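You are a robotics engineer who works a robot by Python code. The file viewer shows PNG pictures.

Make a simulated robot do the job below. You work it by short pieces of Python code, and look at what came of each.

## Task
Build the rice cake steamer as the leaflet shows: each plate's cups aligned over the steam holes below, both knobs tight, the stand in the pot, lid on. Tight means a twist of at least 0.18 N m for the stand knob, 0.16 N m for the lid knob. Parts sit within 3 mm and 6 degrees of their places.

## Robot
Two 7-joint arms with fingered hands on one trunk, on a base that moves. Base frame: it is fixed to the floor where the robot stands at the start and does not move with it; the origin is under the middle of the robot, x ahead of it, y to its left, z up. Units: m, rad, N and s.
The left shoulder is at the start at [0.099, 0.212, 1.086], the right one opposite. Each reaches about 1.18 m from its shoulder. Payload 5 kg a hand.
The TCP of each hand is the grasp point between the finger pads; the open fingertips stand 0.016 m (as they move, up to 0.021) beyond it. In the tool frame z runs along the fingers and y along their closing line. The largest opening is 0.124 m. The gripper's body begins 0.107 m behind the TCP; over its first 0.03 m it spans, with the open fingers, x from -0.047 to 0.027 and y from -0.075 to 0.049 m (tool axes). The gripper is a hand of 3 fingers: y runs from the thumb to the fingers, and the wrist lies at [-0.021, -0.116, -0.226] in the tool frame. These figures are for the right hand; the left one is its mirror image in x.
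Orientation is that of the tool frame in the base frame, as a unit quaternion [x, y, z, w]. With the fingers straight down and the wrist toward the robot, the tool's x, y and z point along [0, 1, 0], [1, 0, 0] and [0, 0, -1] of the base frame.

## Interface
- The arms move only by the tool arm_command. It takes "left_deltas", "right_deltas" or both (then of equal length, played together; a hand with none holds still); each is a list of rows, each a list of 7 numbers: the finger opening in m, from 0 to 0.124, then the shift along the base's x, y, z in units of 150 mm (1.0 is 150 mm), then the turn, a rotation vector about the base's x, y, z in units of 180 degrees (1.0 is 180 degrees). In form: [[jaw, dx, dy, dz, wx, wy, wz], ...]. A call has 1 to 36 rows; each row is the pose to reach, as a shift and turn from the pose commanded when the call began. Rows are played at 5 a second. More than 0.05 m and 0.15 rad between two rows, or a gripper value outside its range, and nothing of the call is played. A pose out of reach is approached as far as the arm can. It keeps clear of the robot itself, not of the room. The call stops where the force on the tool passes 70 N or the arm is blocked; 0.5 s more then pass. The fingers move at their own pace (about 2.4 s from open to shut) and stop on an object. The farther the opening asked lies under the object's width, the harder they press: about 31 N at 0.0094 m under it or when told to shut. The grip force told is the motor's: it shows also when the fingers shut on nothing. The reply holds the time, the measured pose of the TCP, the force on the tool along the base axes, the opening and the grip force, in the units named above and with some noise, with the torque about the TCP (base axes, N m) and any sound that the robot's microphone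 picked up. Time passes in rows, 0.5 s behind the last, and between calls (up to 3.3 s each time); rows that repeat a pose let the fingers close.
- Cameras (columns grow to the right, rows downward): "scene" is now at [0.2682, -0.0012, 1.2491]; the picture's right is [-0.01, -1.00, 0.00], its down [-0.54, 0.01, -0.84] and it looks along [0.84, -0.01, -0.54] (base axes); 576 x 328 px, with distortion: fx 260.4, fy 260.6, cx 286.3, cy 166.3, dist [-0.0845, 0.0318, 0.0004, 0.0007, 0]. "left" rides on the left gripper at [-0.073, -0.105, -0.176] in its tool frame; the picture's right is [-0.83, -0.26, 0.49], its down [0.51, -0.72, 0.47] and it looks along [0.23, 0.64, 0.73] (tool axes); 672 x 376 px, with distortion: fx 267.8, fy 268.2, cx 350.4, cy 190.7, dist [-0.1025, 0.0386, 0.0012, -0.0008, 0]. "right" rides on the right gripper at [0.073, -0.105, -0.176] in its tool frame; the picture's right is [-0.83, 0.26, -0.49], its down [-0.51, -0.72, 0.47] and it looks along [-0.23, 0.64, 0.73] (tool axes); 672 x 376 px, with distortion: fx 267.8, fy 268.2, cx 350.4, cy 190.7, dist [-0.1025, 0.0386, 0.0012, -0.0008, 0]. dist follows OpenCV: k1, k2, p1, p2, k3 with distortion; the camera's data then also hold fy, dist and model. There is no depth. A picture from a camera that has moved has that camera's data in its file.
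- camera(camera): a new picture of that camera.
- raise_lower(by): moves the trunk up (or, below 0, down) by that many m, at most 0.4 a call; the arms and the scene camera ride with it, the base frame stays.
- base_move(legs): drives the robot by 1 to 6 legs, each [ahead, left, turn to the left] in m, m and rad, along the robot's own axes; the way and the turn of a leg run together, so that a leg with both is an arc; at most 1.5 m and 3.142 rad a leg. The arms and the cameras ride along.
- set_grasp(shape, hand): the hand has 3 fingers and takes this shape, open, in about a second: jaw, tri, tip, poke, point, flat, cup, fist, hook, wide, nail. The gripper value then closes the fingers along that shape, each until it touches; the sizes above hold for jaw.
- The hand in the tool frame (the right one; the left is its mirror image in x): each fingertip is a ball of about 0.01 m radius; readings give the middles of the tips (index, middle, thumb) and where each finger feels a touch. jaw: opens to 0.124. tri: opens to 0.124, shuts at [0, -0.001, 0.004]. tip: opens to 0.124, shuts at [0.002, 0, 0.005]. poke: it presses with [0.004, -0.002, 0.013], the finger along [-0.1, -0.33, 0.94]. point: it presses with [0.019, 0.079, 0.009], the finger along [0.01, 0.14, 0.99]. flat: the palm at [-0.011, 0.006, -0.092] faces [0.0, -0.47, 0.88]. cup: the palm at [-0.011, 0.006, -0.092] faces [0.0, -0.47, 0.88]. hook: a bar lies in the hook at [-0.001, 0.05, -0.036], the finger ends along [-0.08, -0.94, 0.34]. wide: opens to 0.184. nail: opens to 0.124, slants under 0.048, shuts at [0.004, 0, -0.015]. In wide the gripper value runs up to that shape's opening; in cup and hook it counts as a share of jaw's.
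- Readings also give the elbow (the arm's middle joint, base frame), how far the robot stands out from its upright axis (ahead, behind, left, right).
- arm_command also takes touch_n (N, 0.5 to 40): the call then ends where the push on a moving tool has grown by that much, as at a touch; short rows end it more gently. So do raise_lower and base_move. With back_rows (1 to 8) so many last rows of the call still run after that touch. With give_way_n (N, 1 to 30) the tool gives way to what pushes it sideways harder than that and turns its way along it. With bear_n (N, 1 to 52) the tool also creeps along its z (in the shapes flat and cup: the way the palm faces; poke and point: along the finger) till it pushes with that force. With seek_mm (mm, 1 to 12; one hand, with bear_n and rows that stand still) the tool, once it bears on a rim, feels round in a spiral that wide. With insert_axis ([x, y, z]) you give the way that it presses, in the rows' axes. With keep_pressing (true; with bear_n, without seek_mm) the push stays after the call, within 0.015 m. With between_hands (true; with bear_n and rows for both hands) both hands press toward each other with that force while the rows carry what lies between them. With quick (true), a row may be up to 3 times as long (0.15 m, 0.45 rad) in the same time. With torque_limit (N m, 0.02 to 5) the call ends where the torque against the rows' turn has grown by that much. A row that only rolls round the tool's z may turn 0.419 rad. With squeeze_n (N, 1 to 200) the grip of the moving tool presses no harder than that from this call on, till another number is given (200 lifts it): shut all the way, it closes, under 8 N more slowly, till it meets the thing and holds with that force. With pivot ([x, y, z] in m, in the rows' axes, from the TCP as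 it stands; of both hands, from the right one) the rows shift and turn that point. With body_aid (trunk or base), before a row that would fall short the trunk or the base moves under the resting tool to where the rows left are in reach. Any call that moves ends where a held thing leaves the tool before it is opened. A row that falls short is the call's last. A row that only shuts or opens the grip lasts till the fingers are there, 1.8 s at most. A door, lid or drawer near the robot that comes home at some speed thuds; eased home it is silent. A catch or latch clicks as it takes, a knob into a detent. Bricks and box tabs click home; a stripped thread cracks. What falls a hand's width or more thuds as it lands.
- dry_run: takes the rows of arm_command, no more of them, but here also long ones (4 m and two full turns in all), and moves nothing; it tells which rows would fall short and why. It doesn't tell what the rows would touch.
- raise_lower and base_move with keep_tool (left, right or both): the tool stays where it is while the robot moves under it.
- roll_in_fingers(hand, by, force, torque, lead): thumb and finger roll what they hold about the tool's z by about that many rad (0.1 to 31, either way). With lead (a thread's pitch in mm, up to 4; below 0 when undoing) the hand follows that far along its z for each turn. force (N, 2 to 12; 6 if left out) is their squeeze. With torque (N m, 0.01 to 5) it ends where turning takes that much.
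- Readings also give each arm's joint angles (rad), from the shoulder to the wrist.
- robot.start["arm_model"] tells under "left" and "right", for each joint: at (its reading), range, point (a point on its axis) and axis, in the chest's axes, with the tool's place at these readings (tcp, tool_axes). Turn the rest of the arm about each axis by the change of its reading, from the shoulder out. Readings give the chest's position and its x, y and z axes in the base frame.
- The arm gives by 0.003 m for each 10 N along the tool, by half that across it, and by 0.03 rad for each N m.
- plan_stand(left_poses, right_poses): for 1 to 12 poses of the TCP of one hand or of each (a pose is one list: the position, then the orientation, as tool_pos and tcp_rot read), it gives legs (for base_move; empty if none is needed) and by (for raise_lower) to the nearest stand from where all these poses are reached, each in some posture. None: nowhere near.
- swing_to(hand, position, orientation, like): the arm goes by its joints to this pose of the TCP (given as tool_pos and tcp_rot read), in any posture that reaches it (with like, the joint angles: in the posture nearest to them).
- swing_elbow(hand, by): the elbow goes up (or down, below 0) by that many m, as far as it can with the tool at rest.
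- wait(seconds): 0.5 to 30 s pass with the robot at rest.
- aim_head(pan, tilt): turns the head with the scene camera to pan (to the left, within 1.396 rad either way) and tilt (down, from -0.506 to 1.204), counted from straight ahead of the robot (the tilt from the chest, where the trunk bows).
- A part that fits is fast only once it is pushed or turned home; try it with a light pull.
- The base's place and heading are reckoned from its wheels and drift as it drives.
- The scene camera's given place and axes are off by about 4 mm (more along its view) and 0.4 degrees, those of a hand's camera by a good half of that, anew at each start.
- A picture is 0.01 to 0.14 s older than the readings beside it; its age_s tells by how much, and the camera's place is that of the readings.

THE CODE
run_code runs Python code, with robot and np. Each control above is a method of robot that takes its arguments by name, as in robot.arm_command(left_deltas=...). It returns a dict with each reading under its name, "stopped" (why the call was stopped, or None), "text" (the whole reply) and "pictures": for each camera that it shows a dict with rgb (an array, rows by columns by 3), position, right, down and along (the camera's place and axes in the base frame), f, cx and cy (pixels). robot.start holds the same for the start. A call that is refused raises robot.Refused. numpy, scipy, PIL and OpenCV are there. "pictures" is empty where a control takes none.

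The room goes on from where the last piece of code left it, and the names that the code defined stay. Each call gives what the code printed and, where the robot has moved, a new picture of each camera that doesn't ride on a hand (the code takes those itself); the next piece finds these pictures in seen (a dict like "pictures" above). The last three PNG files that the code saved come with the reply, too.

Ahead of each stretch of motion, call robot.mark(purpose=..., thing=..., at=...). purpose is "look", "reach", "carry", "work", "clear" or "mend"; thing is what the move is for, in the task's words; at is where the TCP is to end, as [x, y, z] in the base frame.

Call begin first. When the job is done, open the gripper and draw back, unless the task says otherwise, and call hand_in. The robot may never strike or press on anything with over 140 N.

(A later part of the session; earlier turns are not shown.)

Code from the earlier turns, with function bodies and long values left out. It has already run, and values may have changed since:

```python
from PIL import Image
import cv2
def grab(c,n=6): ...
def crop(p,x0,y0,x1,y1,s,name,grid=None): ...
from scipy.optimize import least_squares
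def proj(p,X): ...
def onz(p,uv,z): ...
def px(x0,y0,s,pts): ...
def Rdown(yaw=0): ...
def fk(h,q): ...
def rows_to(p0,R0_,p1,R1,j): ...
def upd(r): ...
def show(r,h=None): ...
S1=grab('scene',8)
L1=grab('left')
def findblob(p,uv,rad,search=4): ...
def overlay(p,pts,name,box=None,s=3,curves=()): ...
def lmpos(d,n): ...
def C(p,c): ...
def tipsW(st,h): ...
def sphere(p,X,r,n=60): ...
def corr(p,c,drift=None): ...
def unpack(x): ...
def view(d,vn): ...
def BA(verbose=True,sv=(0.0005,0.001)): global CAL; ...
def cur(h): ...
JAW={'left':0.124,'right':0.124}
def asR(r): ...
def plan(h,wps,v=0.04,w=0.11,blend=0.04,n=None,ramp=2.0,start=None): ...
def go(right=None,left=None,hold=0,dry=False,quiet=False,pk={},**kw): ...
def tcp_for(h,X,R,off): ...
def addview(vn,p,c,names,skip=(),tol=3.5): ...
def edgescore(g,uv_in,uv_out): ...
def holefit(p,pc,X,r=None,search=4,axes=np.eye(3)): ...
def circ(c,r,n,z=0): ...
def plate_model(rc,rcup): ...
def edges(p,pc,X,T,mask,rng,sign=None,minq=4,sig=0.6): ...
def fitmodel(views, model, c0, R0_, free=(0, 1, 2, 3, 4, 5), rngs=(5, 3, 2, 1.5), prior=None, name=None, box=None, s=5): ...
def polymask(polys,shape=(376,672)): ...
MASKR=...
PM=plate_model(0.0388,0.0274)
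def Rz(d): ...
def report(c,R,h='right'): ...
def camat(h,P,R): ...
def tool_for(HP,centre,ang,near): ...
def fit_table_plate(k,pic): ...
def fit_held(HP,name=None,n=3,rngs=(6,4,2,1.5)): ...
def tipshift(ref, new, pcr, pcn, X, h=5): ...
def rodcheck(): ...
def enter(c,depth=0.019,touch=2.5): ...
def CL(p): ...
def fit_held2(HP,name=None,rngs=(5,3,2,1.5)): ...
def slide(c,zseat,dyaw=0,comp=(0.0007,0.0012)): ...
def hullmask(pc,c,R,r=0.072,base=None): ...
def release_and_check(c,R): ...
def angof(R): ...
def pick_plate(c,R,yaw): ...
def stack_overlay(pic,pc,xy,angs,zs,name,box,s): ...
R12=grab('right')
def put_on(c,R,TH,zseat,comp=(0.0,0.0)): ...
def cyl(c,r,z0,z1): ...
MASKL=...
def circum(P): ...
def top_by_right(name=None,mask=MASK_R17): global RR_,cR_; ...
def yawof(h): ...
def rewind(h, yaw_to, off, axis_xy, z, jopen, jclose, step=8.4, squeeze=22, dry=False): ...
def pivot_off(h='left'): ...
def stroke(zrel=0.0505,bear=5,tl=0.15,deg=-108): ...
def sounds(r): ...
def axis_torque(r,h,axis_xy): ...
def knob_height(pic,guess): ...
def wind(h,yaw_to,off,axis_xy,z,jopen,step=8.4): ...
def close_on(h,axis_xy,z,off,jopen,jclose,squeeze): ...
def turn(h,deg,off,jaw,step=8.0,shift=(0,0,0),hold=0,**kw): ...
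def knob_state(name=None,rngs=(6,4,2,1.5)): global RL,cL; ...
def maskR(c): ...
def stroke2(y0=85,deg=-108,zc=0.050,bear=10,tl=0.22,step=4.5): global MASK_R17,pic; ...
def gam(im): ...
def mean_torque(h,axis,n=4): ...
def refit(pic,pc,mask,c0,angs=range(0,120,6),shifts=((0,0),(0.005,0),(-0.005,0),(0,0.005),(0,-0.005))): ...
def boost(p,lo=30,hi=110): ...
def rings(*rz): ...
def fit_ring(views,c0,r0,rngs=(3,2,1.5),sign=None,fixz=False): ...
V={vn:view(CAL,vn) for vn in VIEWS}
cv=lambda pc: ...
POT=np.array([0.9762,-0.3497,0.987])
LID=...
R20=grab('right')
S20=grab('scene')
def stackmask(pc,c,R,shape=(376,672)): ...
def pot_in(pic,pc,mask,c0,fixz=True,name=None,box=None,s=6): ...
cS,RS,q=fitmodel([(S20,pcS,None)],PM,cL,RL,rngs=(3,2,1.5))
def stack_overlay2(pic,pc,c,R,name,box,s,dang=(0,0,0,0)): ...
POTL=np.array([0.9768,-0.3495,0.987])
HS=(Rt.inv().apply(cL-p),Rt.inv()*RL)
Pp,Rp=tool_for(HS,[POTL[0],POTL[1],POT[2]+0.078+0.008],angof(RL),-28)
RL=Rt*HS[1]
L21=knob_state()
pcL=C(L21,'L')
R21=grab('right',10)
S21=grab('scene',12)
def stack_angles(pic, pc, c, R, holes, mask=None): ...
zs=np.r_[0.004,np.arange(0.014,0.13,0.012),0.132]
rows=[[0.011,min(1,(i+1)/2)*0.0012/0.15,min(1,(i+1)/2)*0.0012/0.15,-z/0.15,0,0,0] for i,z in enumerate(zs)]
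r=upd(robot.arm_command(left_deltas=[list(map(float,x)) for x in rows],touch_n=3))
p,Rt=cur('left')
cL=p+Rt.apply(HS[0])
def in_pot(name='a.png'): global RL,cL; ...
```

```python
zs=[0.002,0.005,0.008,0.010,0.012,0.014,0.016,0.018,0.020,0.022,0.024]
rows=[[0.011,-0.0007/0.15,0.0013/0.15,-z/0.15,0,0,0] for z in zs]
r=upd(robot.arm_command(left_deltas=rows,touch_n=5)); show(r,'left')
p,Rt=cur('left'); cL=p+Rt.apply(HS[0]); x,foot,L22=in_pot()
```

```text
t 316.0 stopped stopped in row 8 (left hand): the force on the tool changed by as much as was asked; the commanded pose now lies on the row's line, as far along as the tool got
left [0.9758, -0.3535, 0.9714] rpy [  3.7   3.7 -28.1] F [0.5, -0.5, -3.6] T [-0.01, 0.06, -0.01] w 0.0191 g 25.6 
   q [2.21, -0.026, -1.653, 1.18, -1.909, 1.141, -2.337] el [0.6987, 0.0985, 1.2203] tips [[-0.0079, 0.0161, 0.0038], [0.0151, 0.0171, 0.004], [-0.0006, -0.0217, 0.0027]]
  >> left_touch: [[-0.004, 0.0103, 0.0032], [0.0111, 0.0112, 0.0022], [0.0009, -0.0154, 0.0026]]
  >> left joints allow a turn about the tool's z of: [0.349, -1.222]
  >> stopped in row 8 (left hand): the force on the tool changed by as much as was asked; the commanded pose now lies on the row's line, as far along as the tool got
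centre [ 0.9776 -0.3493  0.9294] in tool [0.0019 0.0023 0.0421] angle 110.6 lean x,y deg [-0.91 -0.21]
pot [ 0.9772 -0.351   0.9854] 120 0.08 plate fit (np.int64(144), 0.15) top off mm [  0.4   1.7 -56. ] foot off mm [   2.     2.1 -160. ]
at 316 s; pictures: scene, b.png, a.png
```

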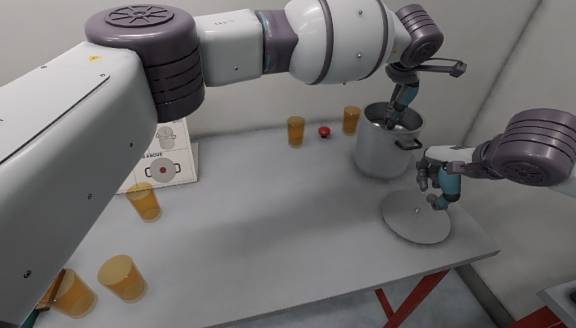

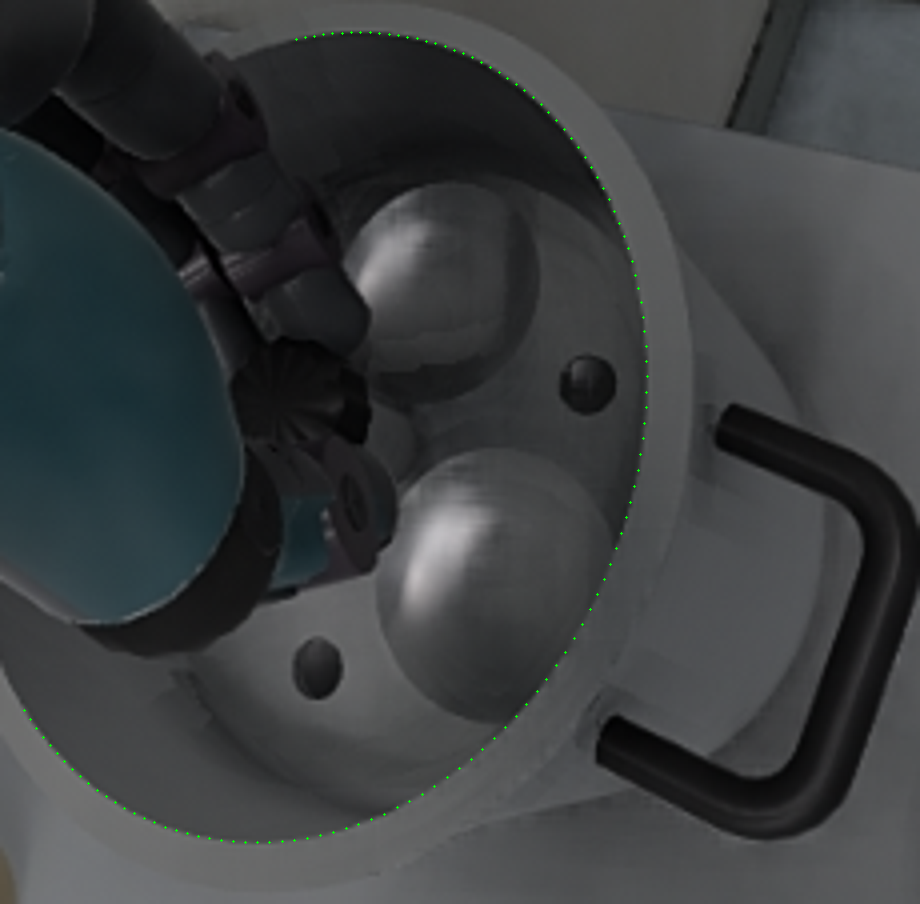

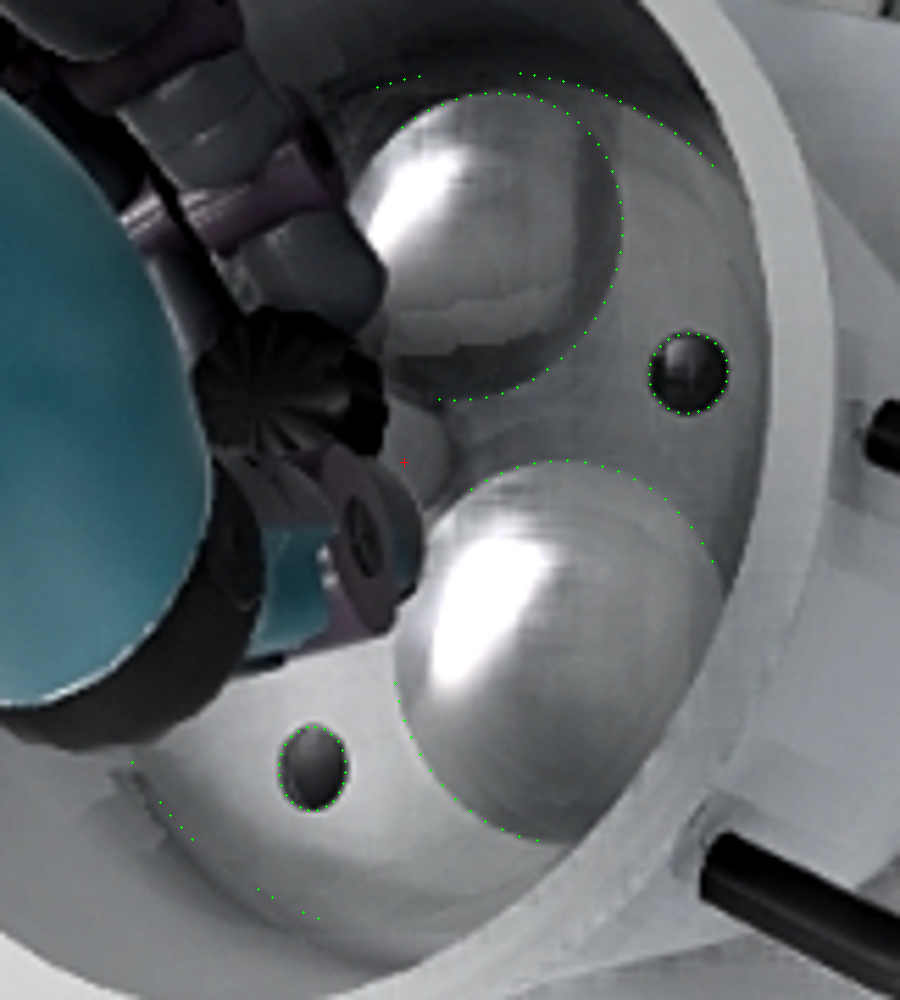

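```python
dx,dy=-0.0013,-0.0017
rows=[[0.011,f*dx/0.15,f*dy/0.15,z/0.15,0,0,0] for f,z in ((0.3,0.0025),(1,0.0025),(1,0.0005),(1,-0.002),(1,-0.004),(1,-0.004),(1,-0.004))]
r=upd(robot.arm_command(left_deltas=rows)); show(r,'left')
x,foot,L23=in_pot(); pc=C(L23,'L')
c2,R2_,q=fitmodel([(boost(L23,10,130),pc,MASKL|(1-polymask([proj(pc,x+circ((0,0),0.0745,90)[0])])))],PM,[cL[0],cL[1],x[2]-0.0575],Rz(angof(RL)),free=(0,1,5),rngs=(3,2,1.5)); print('level fit',np.round((c2-x)*1000,1),q)
gam(crop(L23,320,225,370,275,16,'c.png',10)).save('c.png')
```

```text
t 317.5 stopped None
left [0.9713, -0.355, 0.9713] rpy [  3.6   3.6 -28.2] F [1.1, -1.1, 1.7] T [0.02, -0.05, -0.05] w 0.0191 g 26.6 
   q [2.21, -0.026, -1.655, 1.185, -1.915, 1.141, -2.33] el [0.6978, 0.0974, 1.2211] tips [[-0.0079, 0.0161, 0.0038], [0.0171, 0.016, 0.0039], [-0.0006, -0.0217, 0.0027]]
  >> left_mean force: [1.48, -0.62, 2.56]
  >> left_touch: [[-0.0044, 0.0111, 0.0026], [0.0128, 0.0118, 0.0035], [0.0006, -0.0139, 0.0019]]
  >> right_mean force: [0.06, 0.04, 0.01]
  >> left joints allow a turn about the tool's z of: [0.349, -1.222]
centre [ 0.9759 -0.3494  0.9286] in tool [0.0044 0.004  0.0428] angle 110.3 lean x,y deg [-0.72 -0.02]
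pot [ 0.977  -0.3496  0.9849] 116 0.07 plate fit (np.int64(133), 0.17) top off mm [ -1.2   0.2 -56.2] foot off mm [   0.1    0.3 -160.2]
level fit [ -0.6   0.2 -57.5] (np.int64(134), 0.23)
at 317 s; pictures: scene, b.png, a.png, c.png
```

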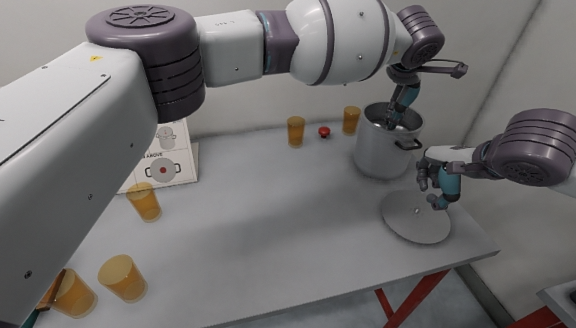

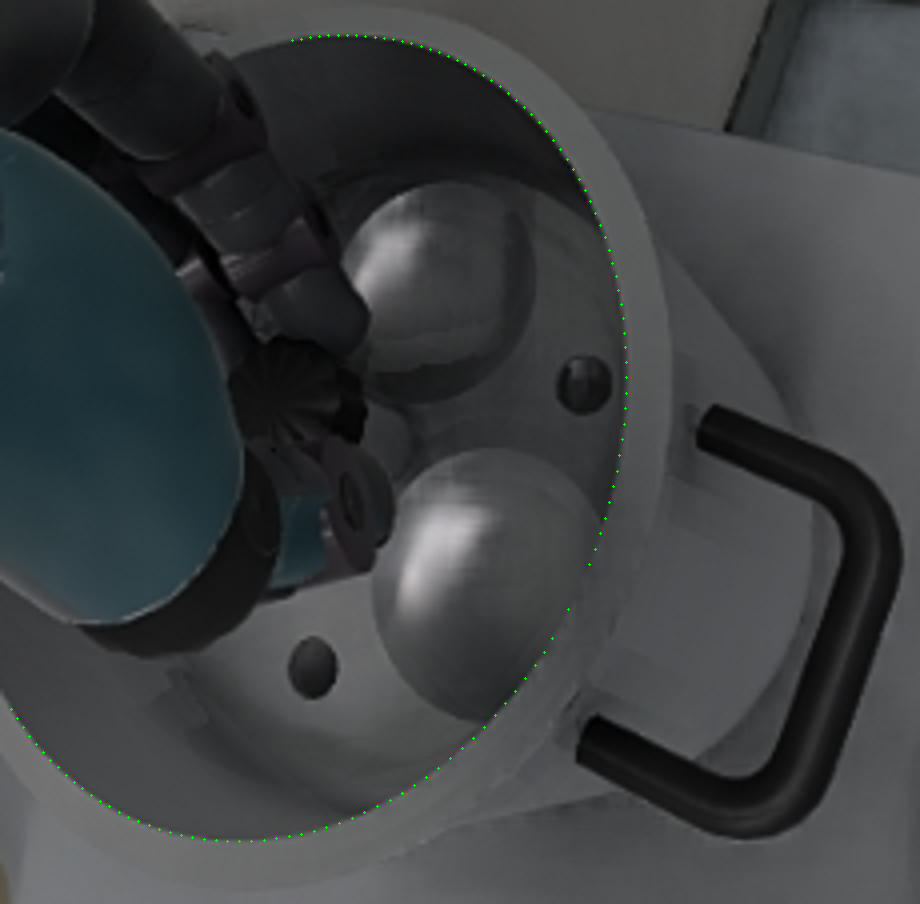

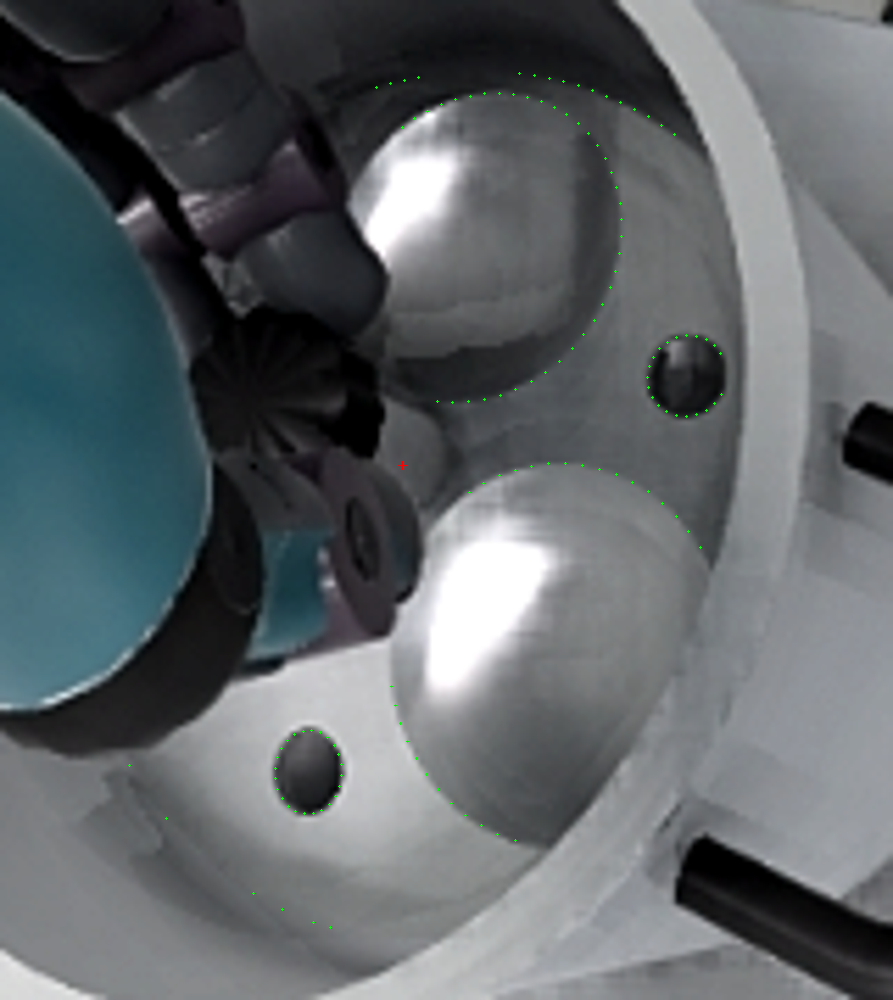

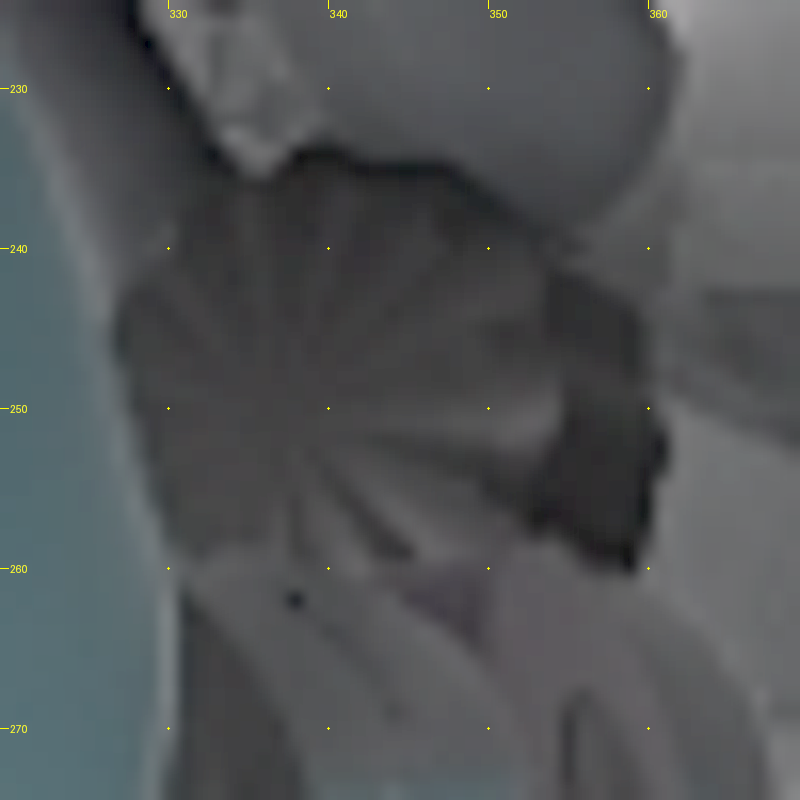

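```python
robot.mark(purpose='clear',thing='stand in the pot',at=[0.972,-0.355,1.04])
r=upd(robot.arm_command(left_deltas=[[0.044,0,0,0,0,0,0]])); JAW['left']=0.044; show(r,'left')
x,foot,L24=in_pot(); pc=C(L24,'L')
c2,R2_,q=fitmodel([(boost(L24,10,130),pc,MASKL|(1-polymask([proj(pc,x+circ((0,0),0.0745,90)[0])])))],PM,[cL[0],cL[1],x[2]-0.0575],Rz(angof(RL)),free=(0,1,5),rngs=(3,2,1.5)); print('level fit',np.round((c2-x)*1000,1),q)
def redmask(p):
    a=p['rgb'].astype(float); return (a[...,0]-0.5*(a[...,1]+a[...,2]))/(a.sum(2)/3+10)
views=[(R12,C(R12,'R'),(455,285,510,340)),(R20,C(R20,'R'),(275,5,320,50)),(L1,V['L1'],(448,134,484,170)),(S1,V['S1'],(310,118,338,146))]
im=Image.new('RGB',(1800,450))
for i,(p_,pc_,b) in enumerate(views): im.paste(gam(crop(p_,*b,450/(b[2]-b[0]),'c.png',10)),(450*i,0))
im.save('c.png')
```

```text
t 320.2 stopped None
left [0.9733, -0.355, 0.9723] rpy [  3.8   3.6 -28.1] F [-0.3, 0.4, 0.5] T [0.0, -0.01, -0.01] w 0.0438 g 0.1 
   q [2.211, -0.028, -1.653, 1.183, -1.913, 1.143, -2.332] el [0.6961, 0.099, 1.2209] tips [[-0.0087, 0.0321, 0.0052], [0.0165, 0.0312, 0.0055], [0.0005, -0.0335, 0.0038]]
  >> left_mean force: [0.03, -0.17, -0.83]
  >> right_mean force: [-0.08, 0.08, 0.01]
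  >> left joints allow a turn about the tool's z of: [0.349, -1.222]
centre [ 0.975  -0.3505  0.9289] in tool [0.0019 0.0021 0.0436] angle 110.7 lean x,y deg [-0.74  0.02]
pot [ 0.9769 -0.3508  0.985 ] 112 0.07 plate fit (np.int64(133), 0.16) top off mm [ -1.9   0.3 -56.1] foot off mm [  -0.5    0.3 -160.1]
level fit [ -1.3   0.4 -57.5] (np.int64(131), 0.25)
at 320 s; pictures: scene, b.png, a.png, c.png
```

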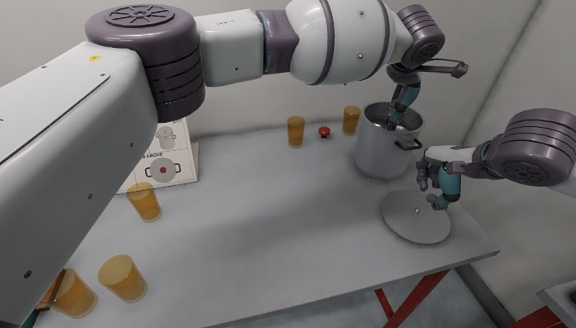

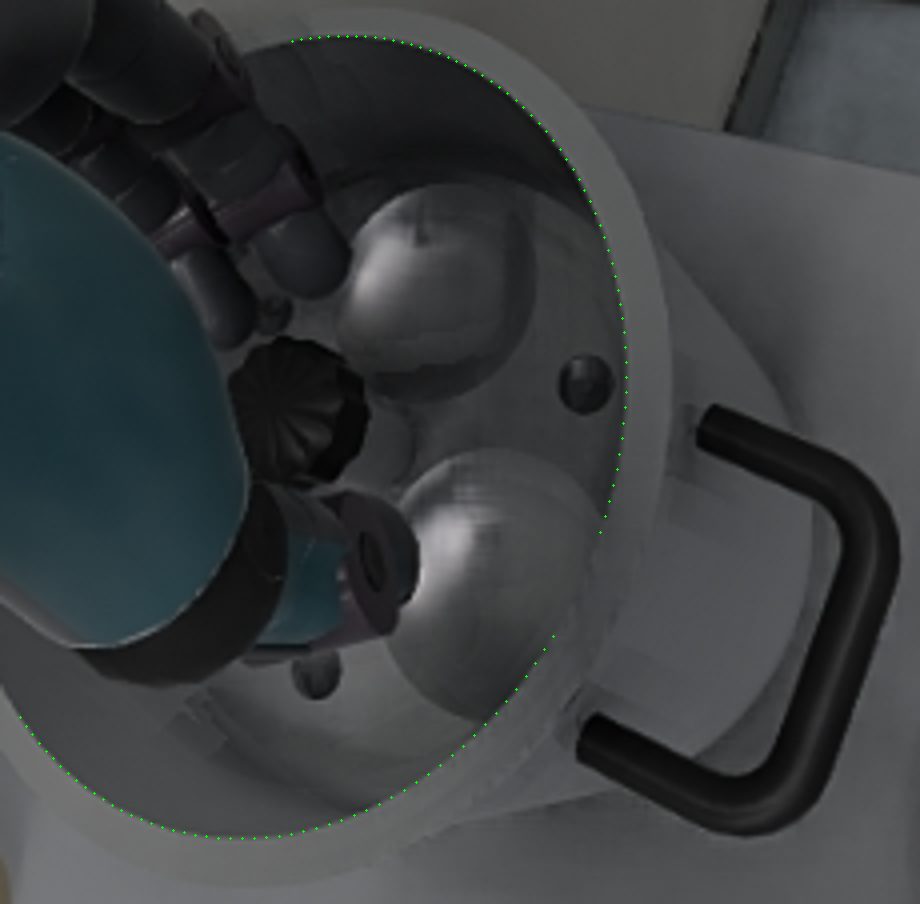

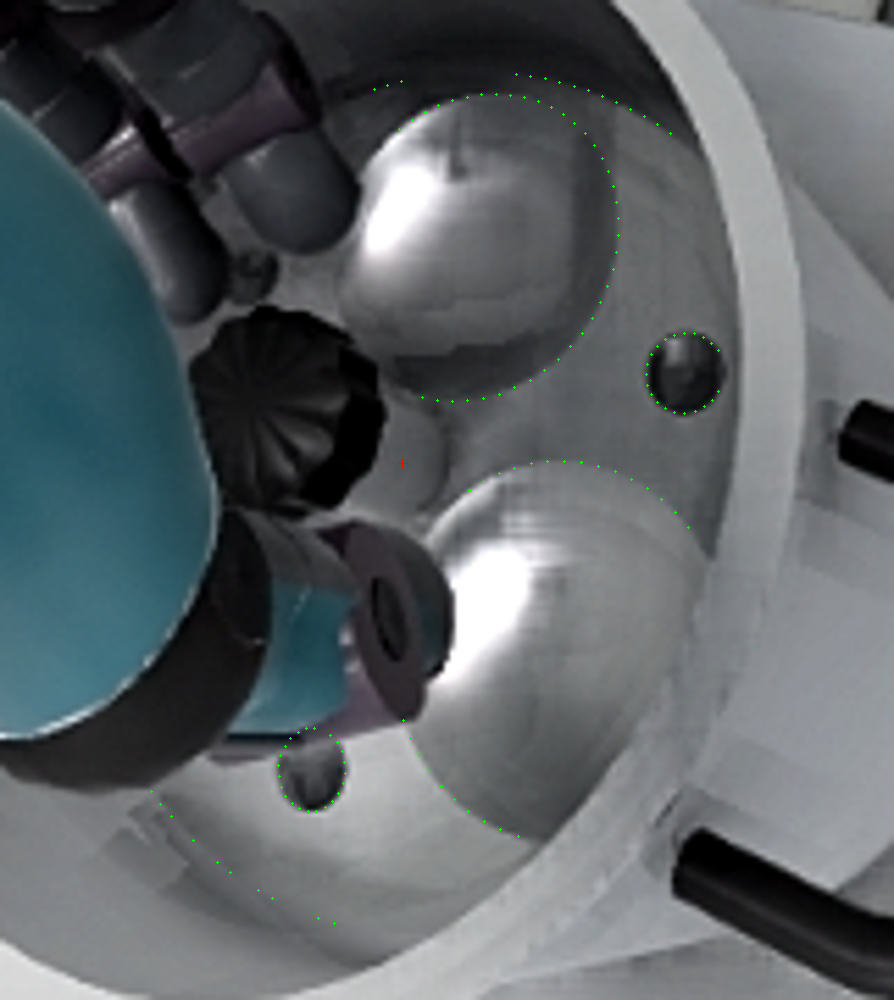

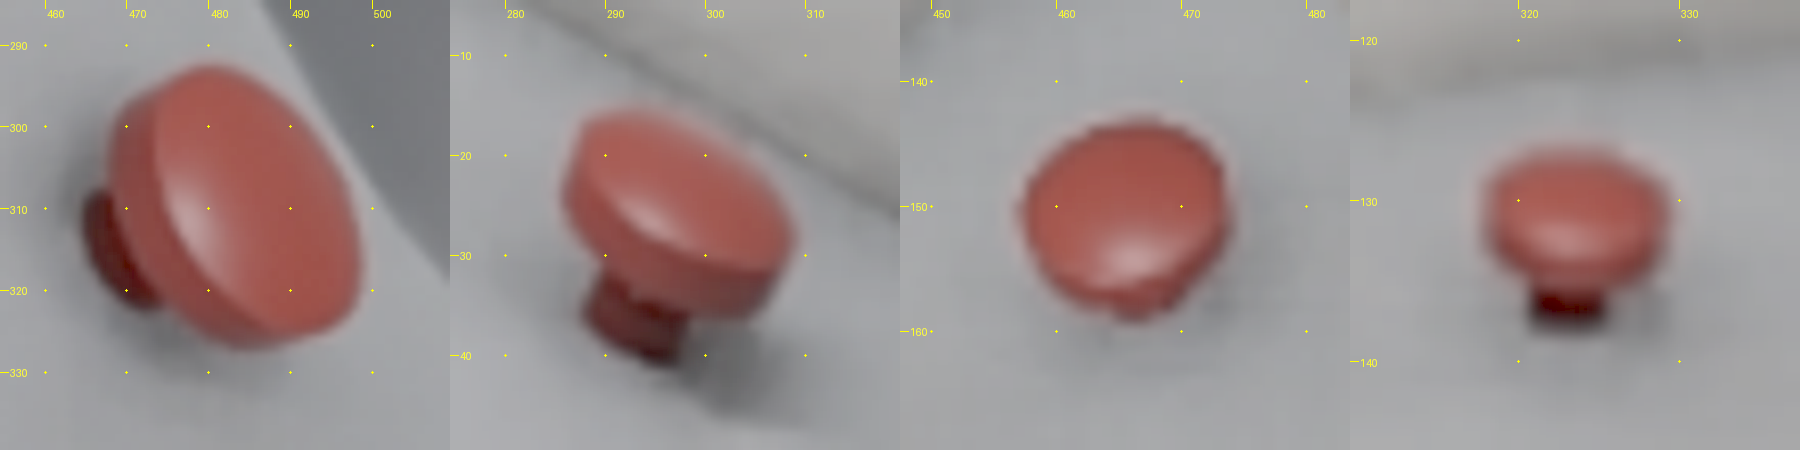

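```python
def fit_red(views,x0,free):
    # head = cylinder (r, z0..z1) with a low dome, stem = cylinder down to zb
    data=[]
    for p_,pc_,b,msk in views:
        a=p_['rgb'].astype(float); red=a[...,0]-0.5*(a[...,1]+a[...,2]); sub=red[b[1]:b[3],b[0]:b[2]]; hi=np.percentile(sub[sub>15],60)
        data.append((pc_,b,np.clip(sub/hi,0,1),None if msk is None else msk[b[1]:b[3],b[0]:b[2]]))
    def sd(pc_,b,x):
        c=np.array([x[0],x[1],0]); pts=np.vstack([proj(pc_,c+circ((0,0),r_,72,z)[0]) for r_,z in ((x[2],x[3]),(x[2],x[4]),(x[2]*0.6,x[4]+0.002))])
        from scipy.spatial import ConvexHull
        eq=ConvexHull(pts).equations; yy,xx=np.mgrid[b[1]:b[3],b[0]:b[2]]; return (np.stack([xx,yy,np.ones_like(xx)],-1)@eq.T).max(-1)
    def res(y):
        x=np.array(x0,float); x[free]=y; out=[]
        for pc_,b,im,msk in data:
            e=(1/(1+np.exp(np.clip(sd(pc_,b,x)/0.45,-30,30)))-im)
            out.append((e if msk is None else e*(msk==0)).ravel())
        return np.concatenate(out)
    r=least_squares(res,np.array(x0)[free],x_scale=1e-3,diff_step=1e-5,loss='soft_l1',f_scale=0.2); x=np.array(x0,float); x[free]=r.x; return x
RK=fit_red([v+(None,) for v in views],[1.113,-0.196,0.018,0.838,0.848],[0,1,2,3,4]); print(RK)
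im=Image.new('RGB',(1800,450))
for i,(p_,pc_,b) in enumerate(views):
    c=np.array([RK[0],RK[1],0]); im.paste(gam(overlay(p_,[],'c.png',b,450/(b[2]-b[0]),[proj(pc_,c+circ((0,0),r_,40,z)[0]) for r_,z in ((RK[2],RK[3]),(RK[2],RK[4]),(0.008,0.822))])),(450*i,0))
im.save('c.png')
ROFF=np.array([0.0035,0.0012,0]); YR=-22
pR=tcp_for('left',[RK[0],RK[1],RK[4]-0.0005],YR,ROFF)
p,Rt=cur('left')
Lw=[(p+[0,0,0.075],None),(np.array([1.06,-0.24,1.05]),YR,0.055),(pR+[0,0,0.13],YR,0.055),(pR+[0,0,0.06],YR,0.055)]
go(left=Lw+[(pR,YR)],dry=True,pk=dict(v=0.03,blend=0.015))
print('wall',onz(C(R20,'R'),[(270,0),(300,15),(330,31)],0.822))
```

```text
[ 1.1147 -0.1975  0.0189  0.8401  0.8509]
17 rows every row is in reach
left fingertips at the last pose, as now bent (base frame): [[1.139, -0.221, 0.84], [1.148, -0.198, 0.84], [1.082, -0.189, 0.841]]
wall [[ 1.182  -0.1172  0.822 ]
 [ 1.203  -0.173   0.822 ]
 [ 1.2228 -0.2352  0.822 ]]
at 320 s; pictures: scene, c.png
```

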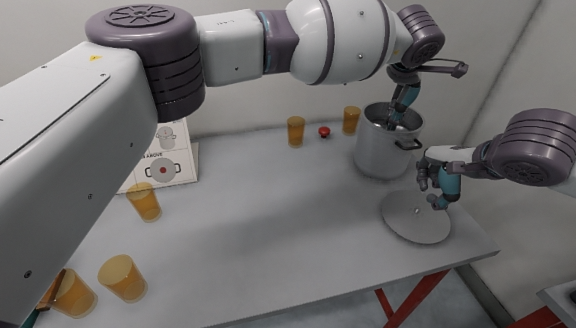

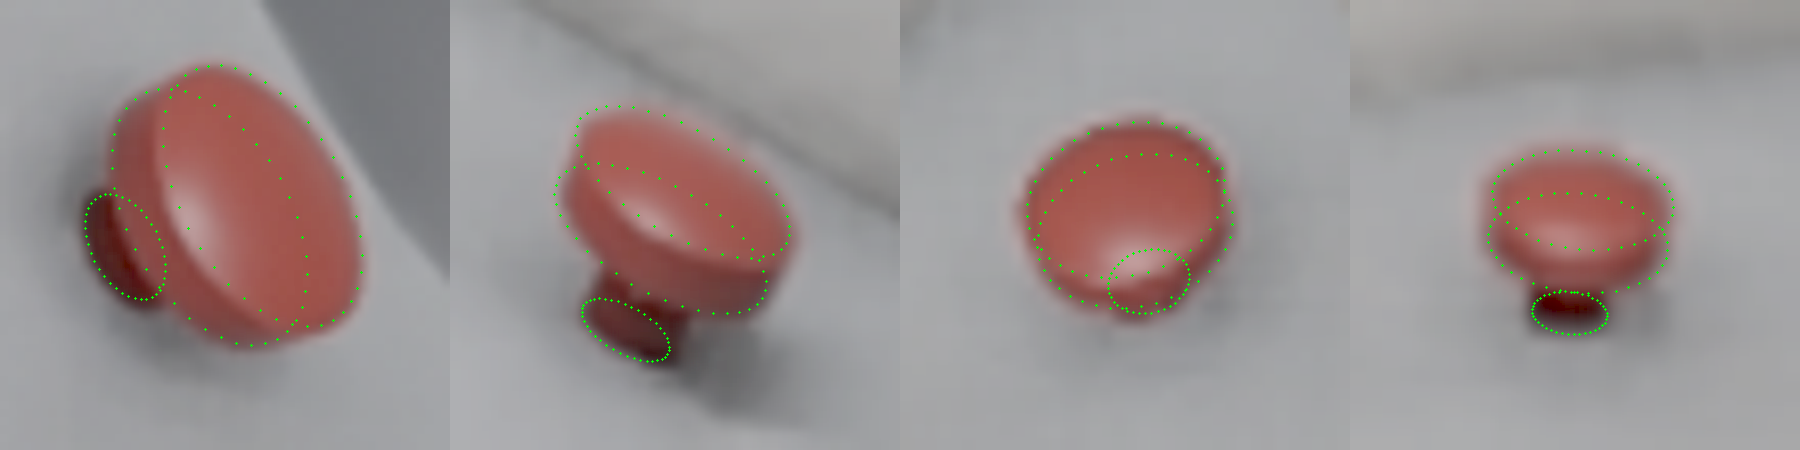

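```python
pc=C(R20,'R'); Lf,n,e=fit_ring([(R20,pc,MASKR)],[LID[0],LID[1],0.8308],0.0831,fixz=True); print(Lf,n,e)
NOFF=np.array([0.0045,0.0002,0])
pL=tcp_for('right',[Lf[0],Lf[1],0.862],0,NOFF)
robot.mark(purpose='reach',thing='lid (right hand) and lid knob (left hand)',at=[float(pL[0]),float(pL[1]),0.837])
r=go(left=Lw,right=[(pL,0,0.017)],pk=dict(v=0.03,blend=0.015))
R25=grab('right'); L25=grab('left')
Image.fromarray(L25['rgb']).resize((1344,752),Image.LANCZOS).save('l.png')
pc=C(R25,'R'); Lf,n,e=fit_ring([(R25,pc,MASKR)],Lf[:3],0.0831,fixz=True); print(Lf,n,e)
overlay(R25,list(proj(pc,[[Lf[0],Lf[1],z] for z in (0.8405,0.852)])),'a.png',(305,195,385,285),11)
```

```text
[ 0.7734 -0.384   0.8308  0.0828] [90] 0.05
t 323.7 stopped None
left [1.1129, -0.1984, 0.9056] rpy [  0.1   0.1 -21.9] F [0.0, -0.5, 0.1] T [0.02, -0.01, -0.01] w 0.0533 g 0.0 
   q [2.089, 0.134, -1.634, 0.995, -1.915, 0.944, -2.527] el [0.7011, 0.1768, 1.1639] tips [[-0.0088, 0.0368, 0.0054], [0.0152, 0.0374, 0.0049], [0.0003, -0.0384, 0.0045]]
right [0.7737, -0.3896, 0.8611] rpy [0.2 0.2 0.3] F [0.5, -0.2, 0.3] T [-0.03, 0.02, -0.01] w 0.0168 g 0.1 
   q [1.506, 1.316, -1.117, 2.232, -2.295, 1.154, -2.152] el [0.3455, -0.7268, 1.1031] tips [[0.0051, 0.0191, -0.0145], [-0.0132, -0.0044, -0.0564], [0.004, -0.0187, -0.0162]]
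  >> left joints allow a turn about the tool's z of: [0.175, -1.396]
  >> right joints allow a turn about the tool's z of: [5.411, -0.524]
[ 0.7712 -0.384   0.8308  0.0827] [103] 0.07
at 324 s; pictures: scene, l.png, a.png
```

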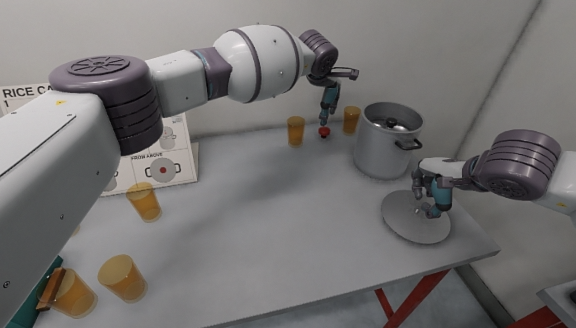

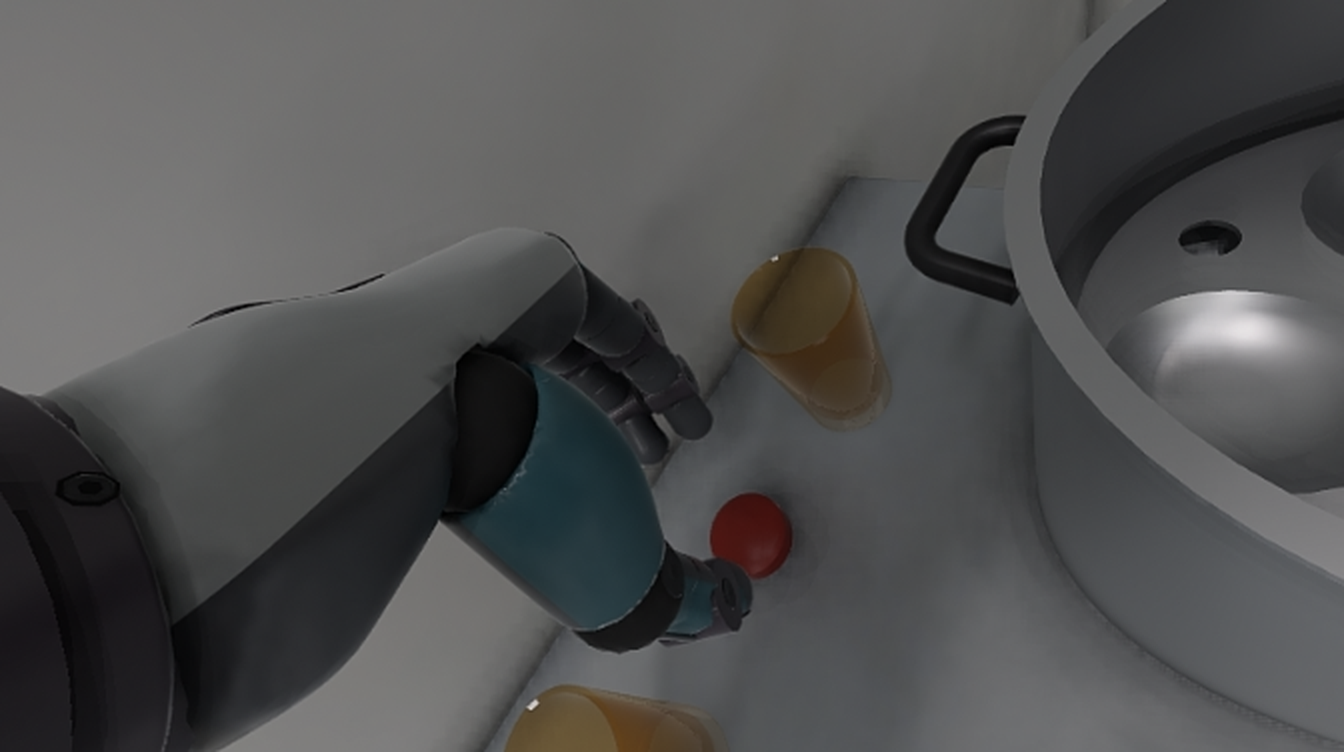

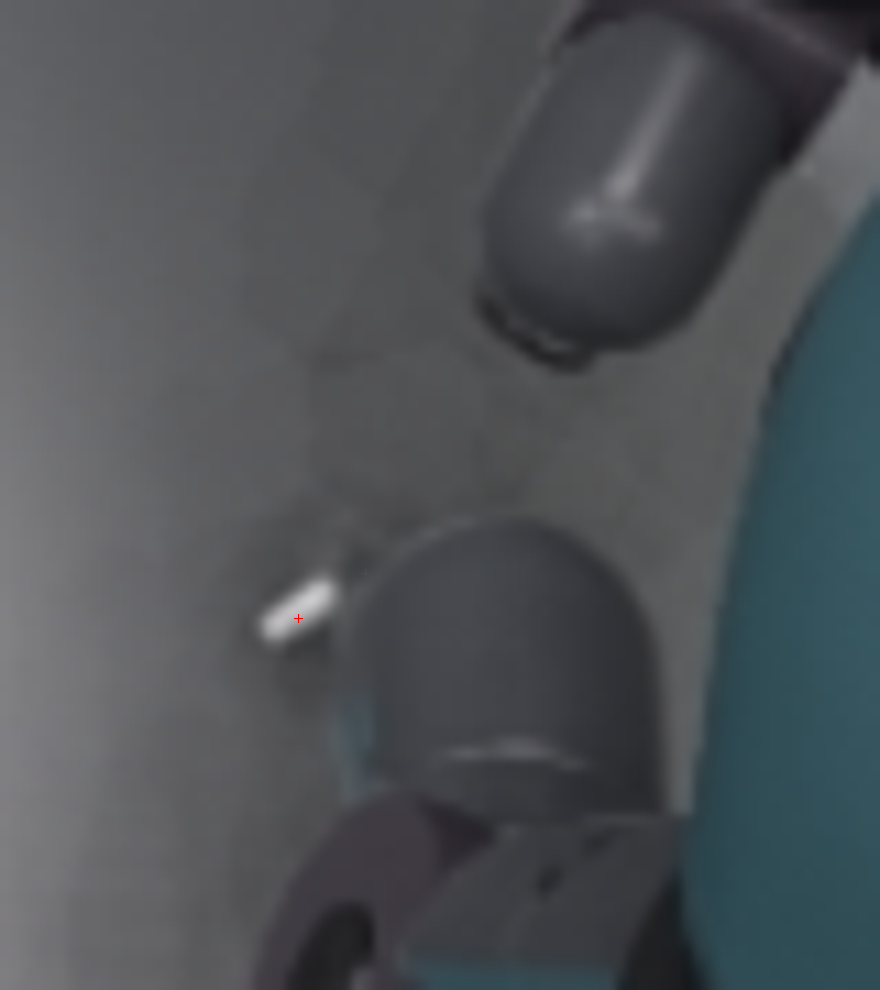

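```python
p,Rt=cur('right'); d=tcp_for('right',[Lf[0]+0.0004,Lf[1],0],0,NOFF)-p; d=d[:2]; print(d)
zs=[0.002,0.008,0.014,0.018,0.021,0.023,0.025,0.027,0.029,0.031]
rows=[[0.017,d[0]/0.15,d[1]/0.15,-z/0.15,0,0,0] for z in zs]
r=upd(robot.arm_command(right_deltas=[list(map(float,x)) for x in rows],touch_n=2.5)); show(r,'right')
R26=grab('right'); pc=C(R26,'R'); Lf2,n,e=fit_ring([(R26,pc,MASKR)],Lf[:3],0.0831,fixz=True); p,Rt=cur('right'); print(Lf2,n,e,'stud in tool',Rt.inv().apply(np.r_[Lf2[:2],0.8405]-p))
overlay(R26,list(proj(pc,[[Lf2[0],Lf2[1],z] for z in (0.8405,0.852)])),'a.png',(315,195,395,285),11)
pcL=C(L25,'L'); thumb=polymask([[(325,272),(345,277),(362,277),(372,284),(378,295),(378,320),(325,320)]])
RK2=fit_red([(L25,pcL,(345,238,405,298),thumb)],RK,[0,1]); print('red knob by left cam',RK2,(RK2-RK)[:2]*1000)
```

```text
[-0.0023  0.0011]
t 326.6 stopped stopped in row 10 (right hand): the force on the tool changed by as much as was asked; the commanded pose now lies on the row's line, as far along as the tool got
right [0.7725, -0.3865, 0.834] rpy [-0.2  0.   0. ] F [0.0, -0.4, 1.0] T [0.0, 0.01, -0.03] w 0.0168 g 0.1 
   q [1.459, 1.306, -1.134, 2.225, -2.368, 1.127, -2.117] el [0.3514, -0.7261, 1.0927] tips [[0.0051, 0.0183, -0.0149], [-0.0132, -0.0044, -0.0564], [0.0019, -0.0194, -0.016]]
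  >> right_touch: [[0.0098, 0.0126, -0.005], -, -]
  >> right joints allow a turn about the tool's z of: [5.411, -0.524]
  >> stopped in row 10 (right hand): the force on the tool changed by as much as was asked; the commanded pose now lies on the row's line, as far along as the tool got
[ 0.7724 -0.385   0.8308  0.083 ] [104] 0.08 stud in tool [ 0.0015 -0.0001 -0.0065]
red knob by left cam [ 1.1137 -0.1975  0.0189  0.8401  0.8509] [-1.0338 -0.0196]
at 327 s; pictures: scene, a.png
```

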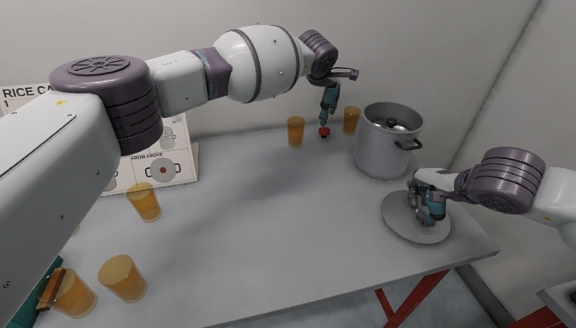

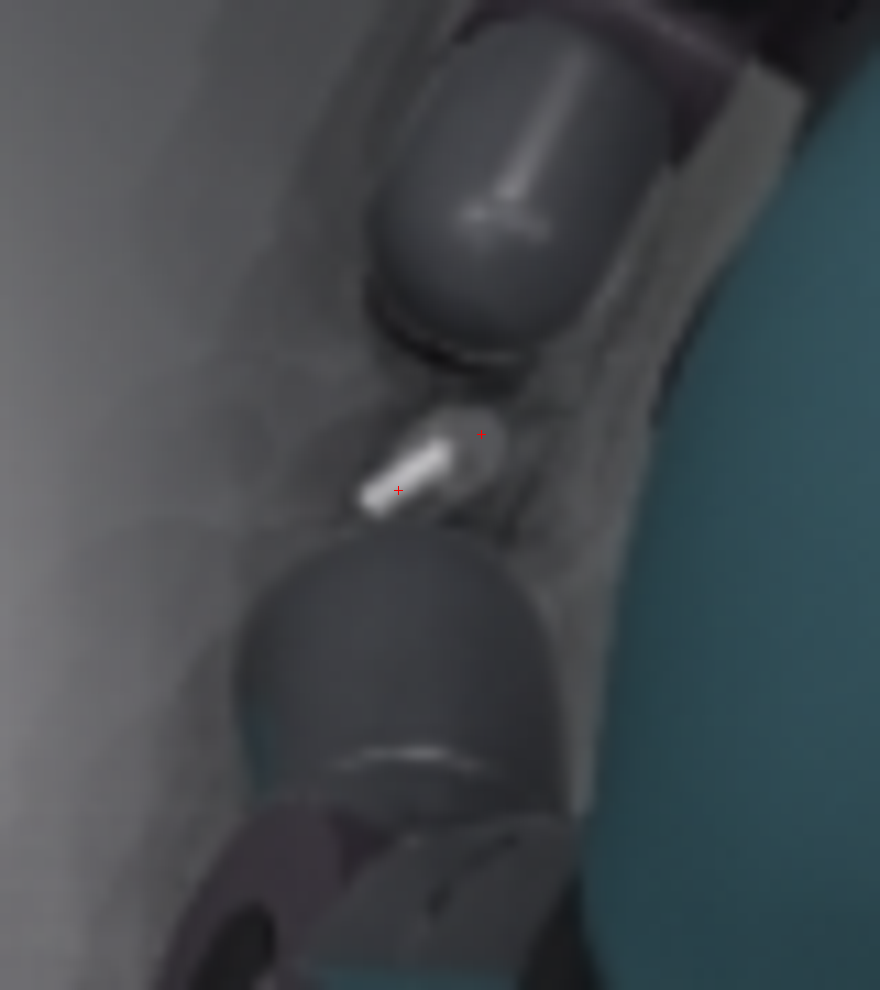

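```python
r=upd(robot.arm_command(right_deltas=[[0.017,0,-0.0024/0.15,0.0003/0.15,0,0,0]]))
r=upd(robot.arm_command(right_deltas=[[0.0,0,0,0,0,0,0]]*3,squeeze_n=14,bear_n=2)); JAW['right']=0; show(r,'right')
R27=grab('right'); pc=C(R27,'R'); Lf2,n,e=fit_ring([(R27,pc,MASKR)],Lf2[:3],0.0831,fixz=True); p,Rt=cur('right'); print(Lf2,n,e,'stud in tool',Rt.inv().apply(np.r_[Lf2[:2],0.8405]-p))
overlay(R27,list(proj(pc,[[Lf2[0],Lf2[1],z] for z in (0.8405,0.852)])),'a.png',(315,195,395,285),11)
```

```text
t 329.8 stopped None
right [0.7715, -0.3905, 0.8331] rpy [-0.1 -0.1 -0.1] F [0.7, -0.2, 2.0] T [0.06, -0.08, 0.0] w 0.0014 g 14.1 
   q [1.457, 1.311, -1.134, 2.222, -2.367, 1.119, -2.121] el [0.3456, -0.7291, 1.0948] tips [[0.0068, 0.0095, -0.0152], [-0.0134, -0.0031, -0.0714], [0.0022, -0.0109, -0.0165]]
  >> left_mean force: [0.13, 0.1, 0.12]
  >> right_mean force: [0.78, -0.6, 2.68]
  >> right_touch: [[0.0075, 0.0031, -0.0111], -, [0.0056, -0.0036, -0.0168]]
  >> right joints allow a turn about the tool's z of: [5.411, -0.524]
[ 0.7702 -0.3836  0.8308  0.0831] [105] 0.08 stud in tool [ 0.0068 -0.0013 -0.0074]
at 330 s; pictures: scene, a.png
```

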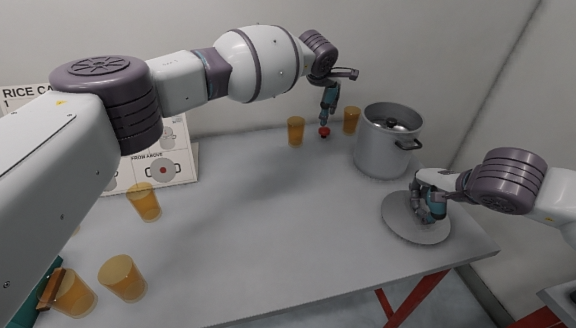

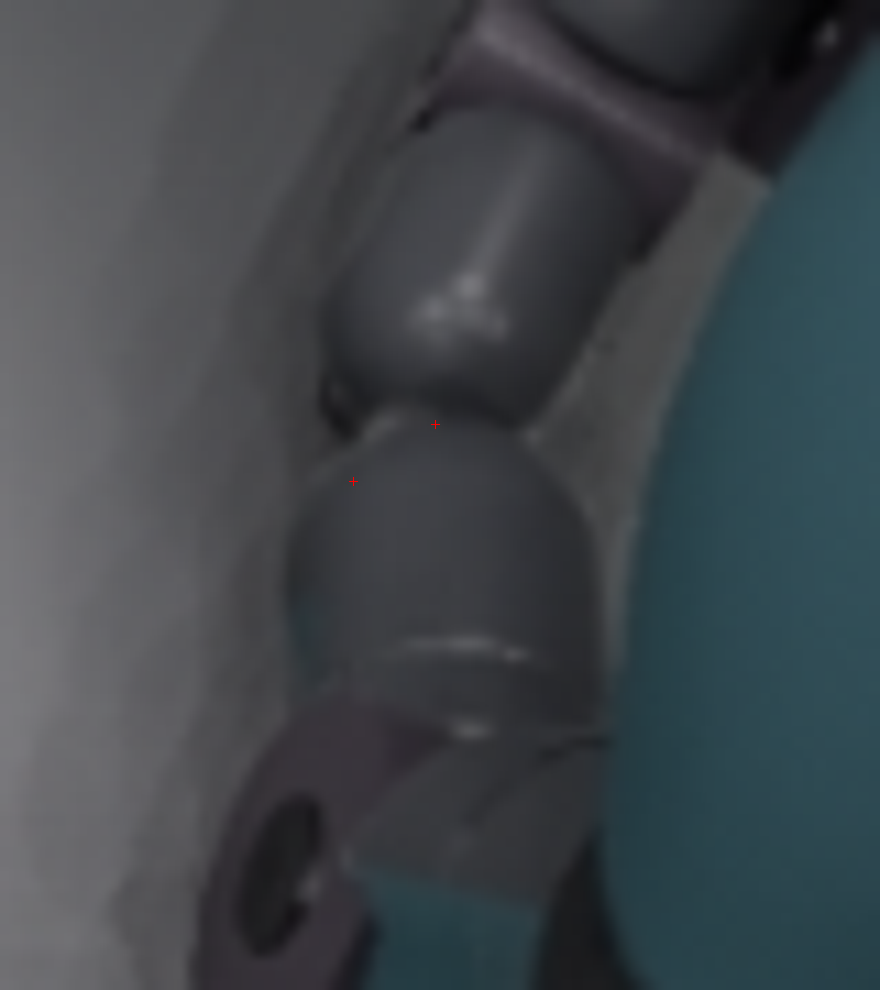

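```python
import inspect
pr=grab('right',3)
from PIL import Image
Image.fromarray(pr['rgb'].astype(np.uint8)).resize((1344,752),Image.LANCZOS).save('r.png')
ps=grab('scene',3)
Image.fromarray(ps['rgb'].astype(np.uint8)).resize((1152,656),Image.LANCZOS).save('s.png')
pl=grab('left',3)
Image.fromarray(pl['rgb'].astype(np.uint8)).resize((1344,752),Image.LANCZOS).save('l.png')
```

```text
at 330 s; pictures: r.png, s.png, l.png
```

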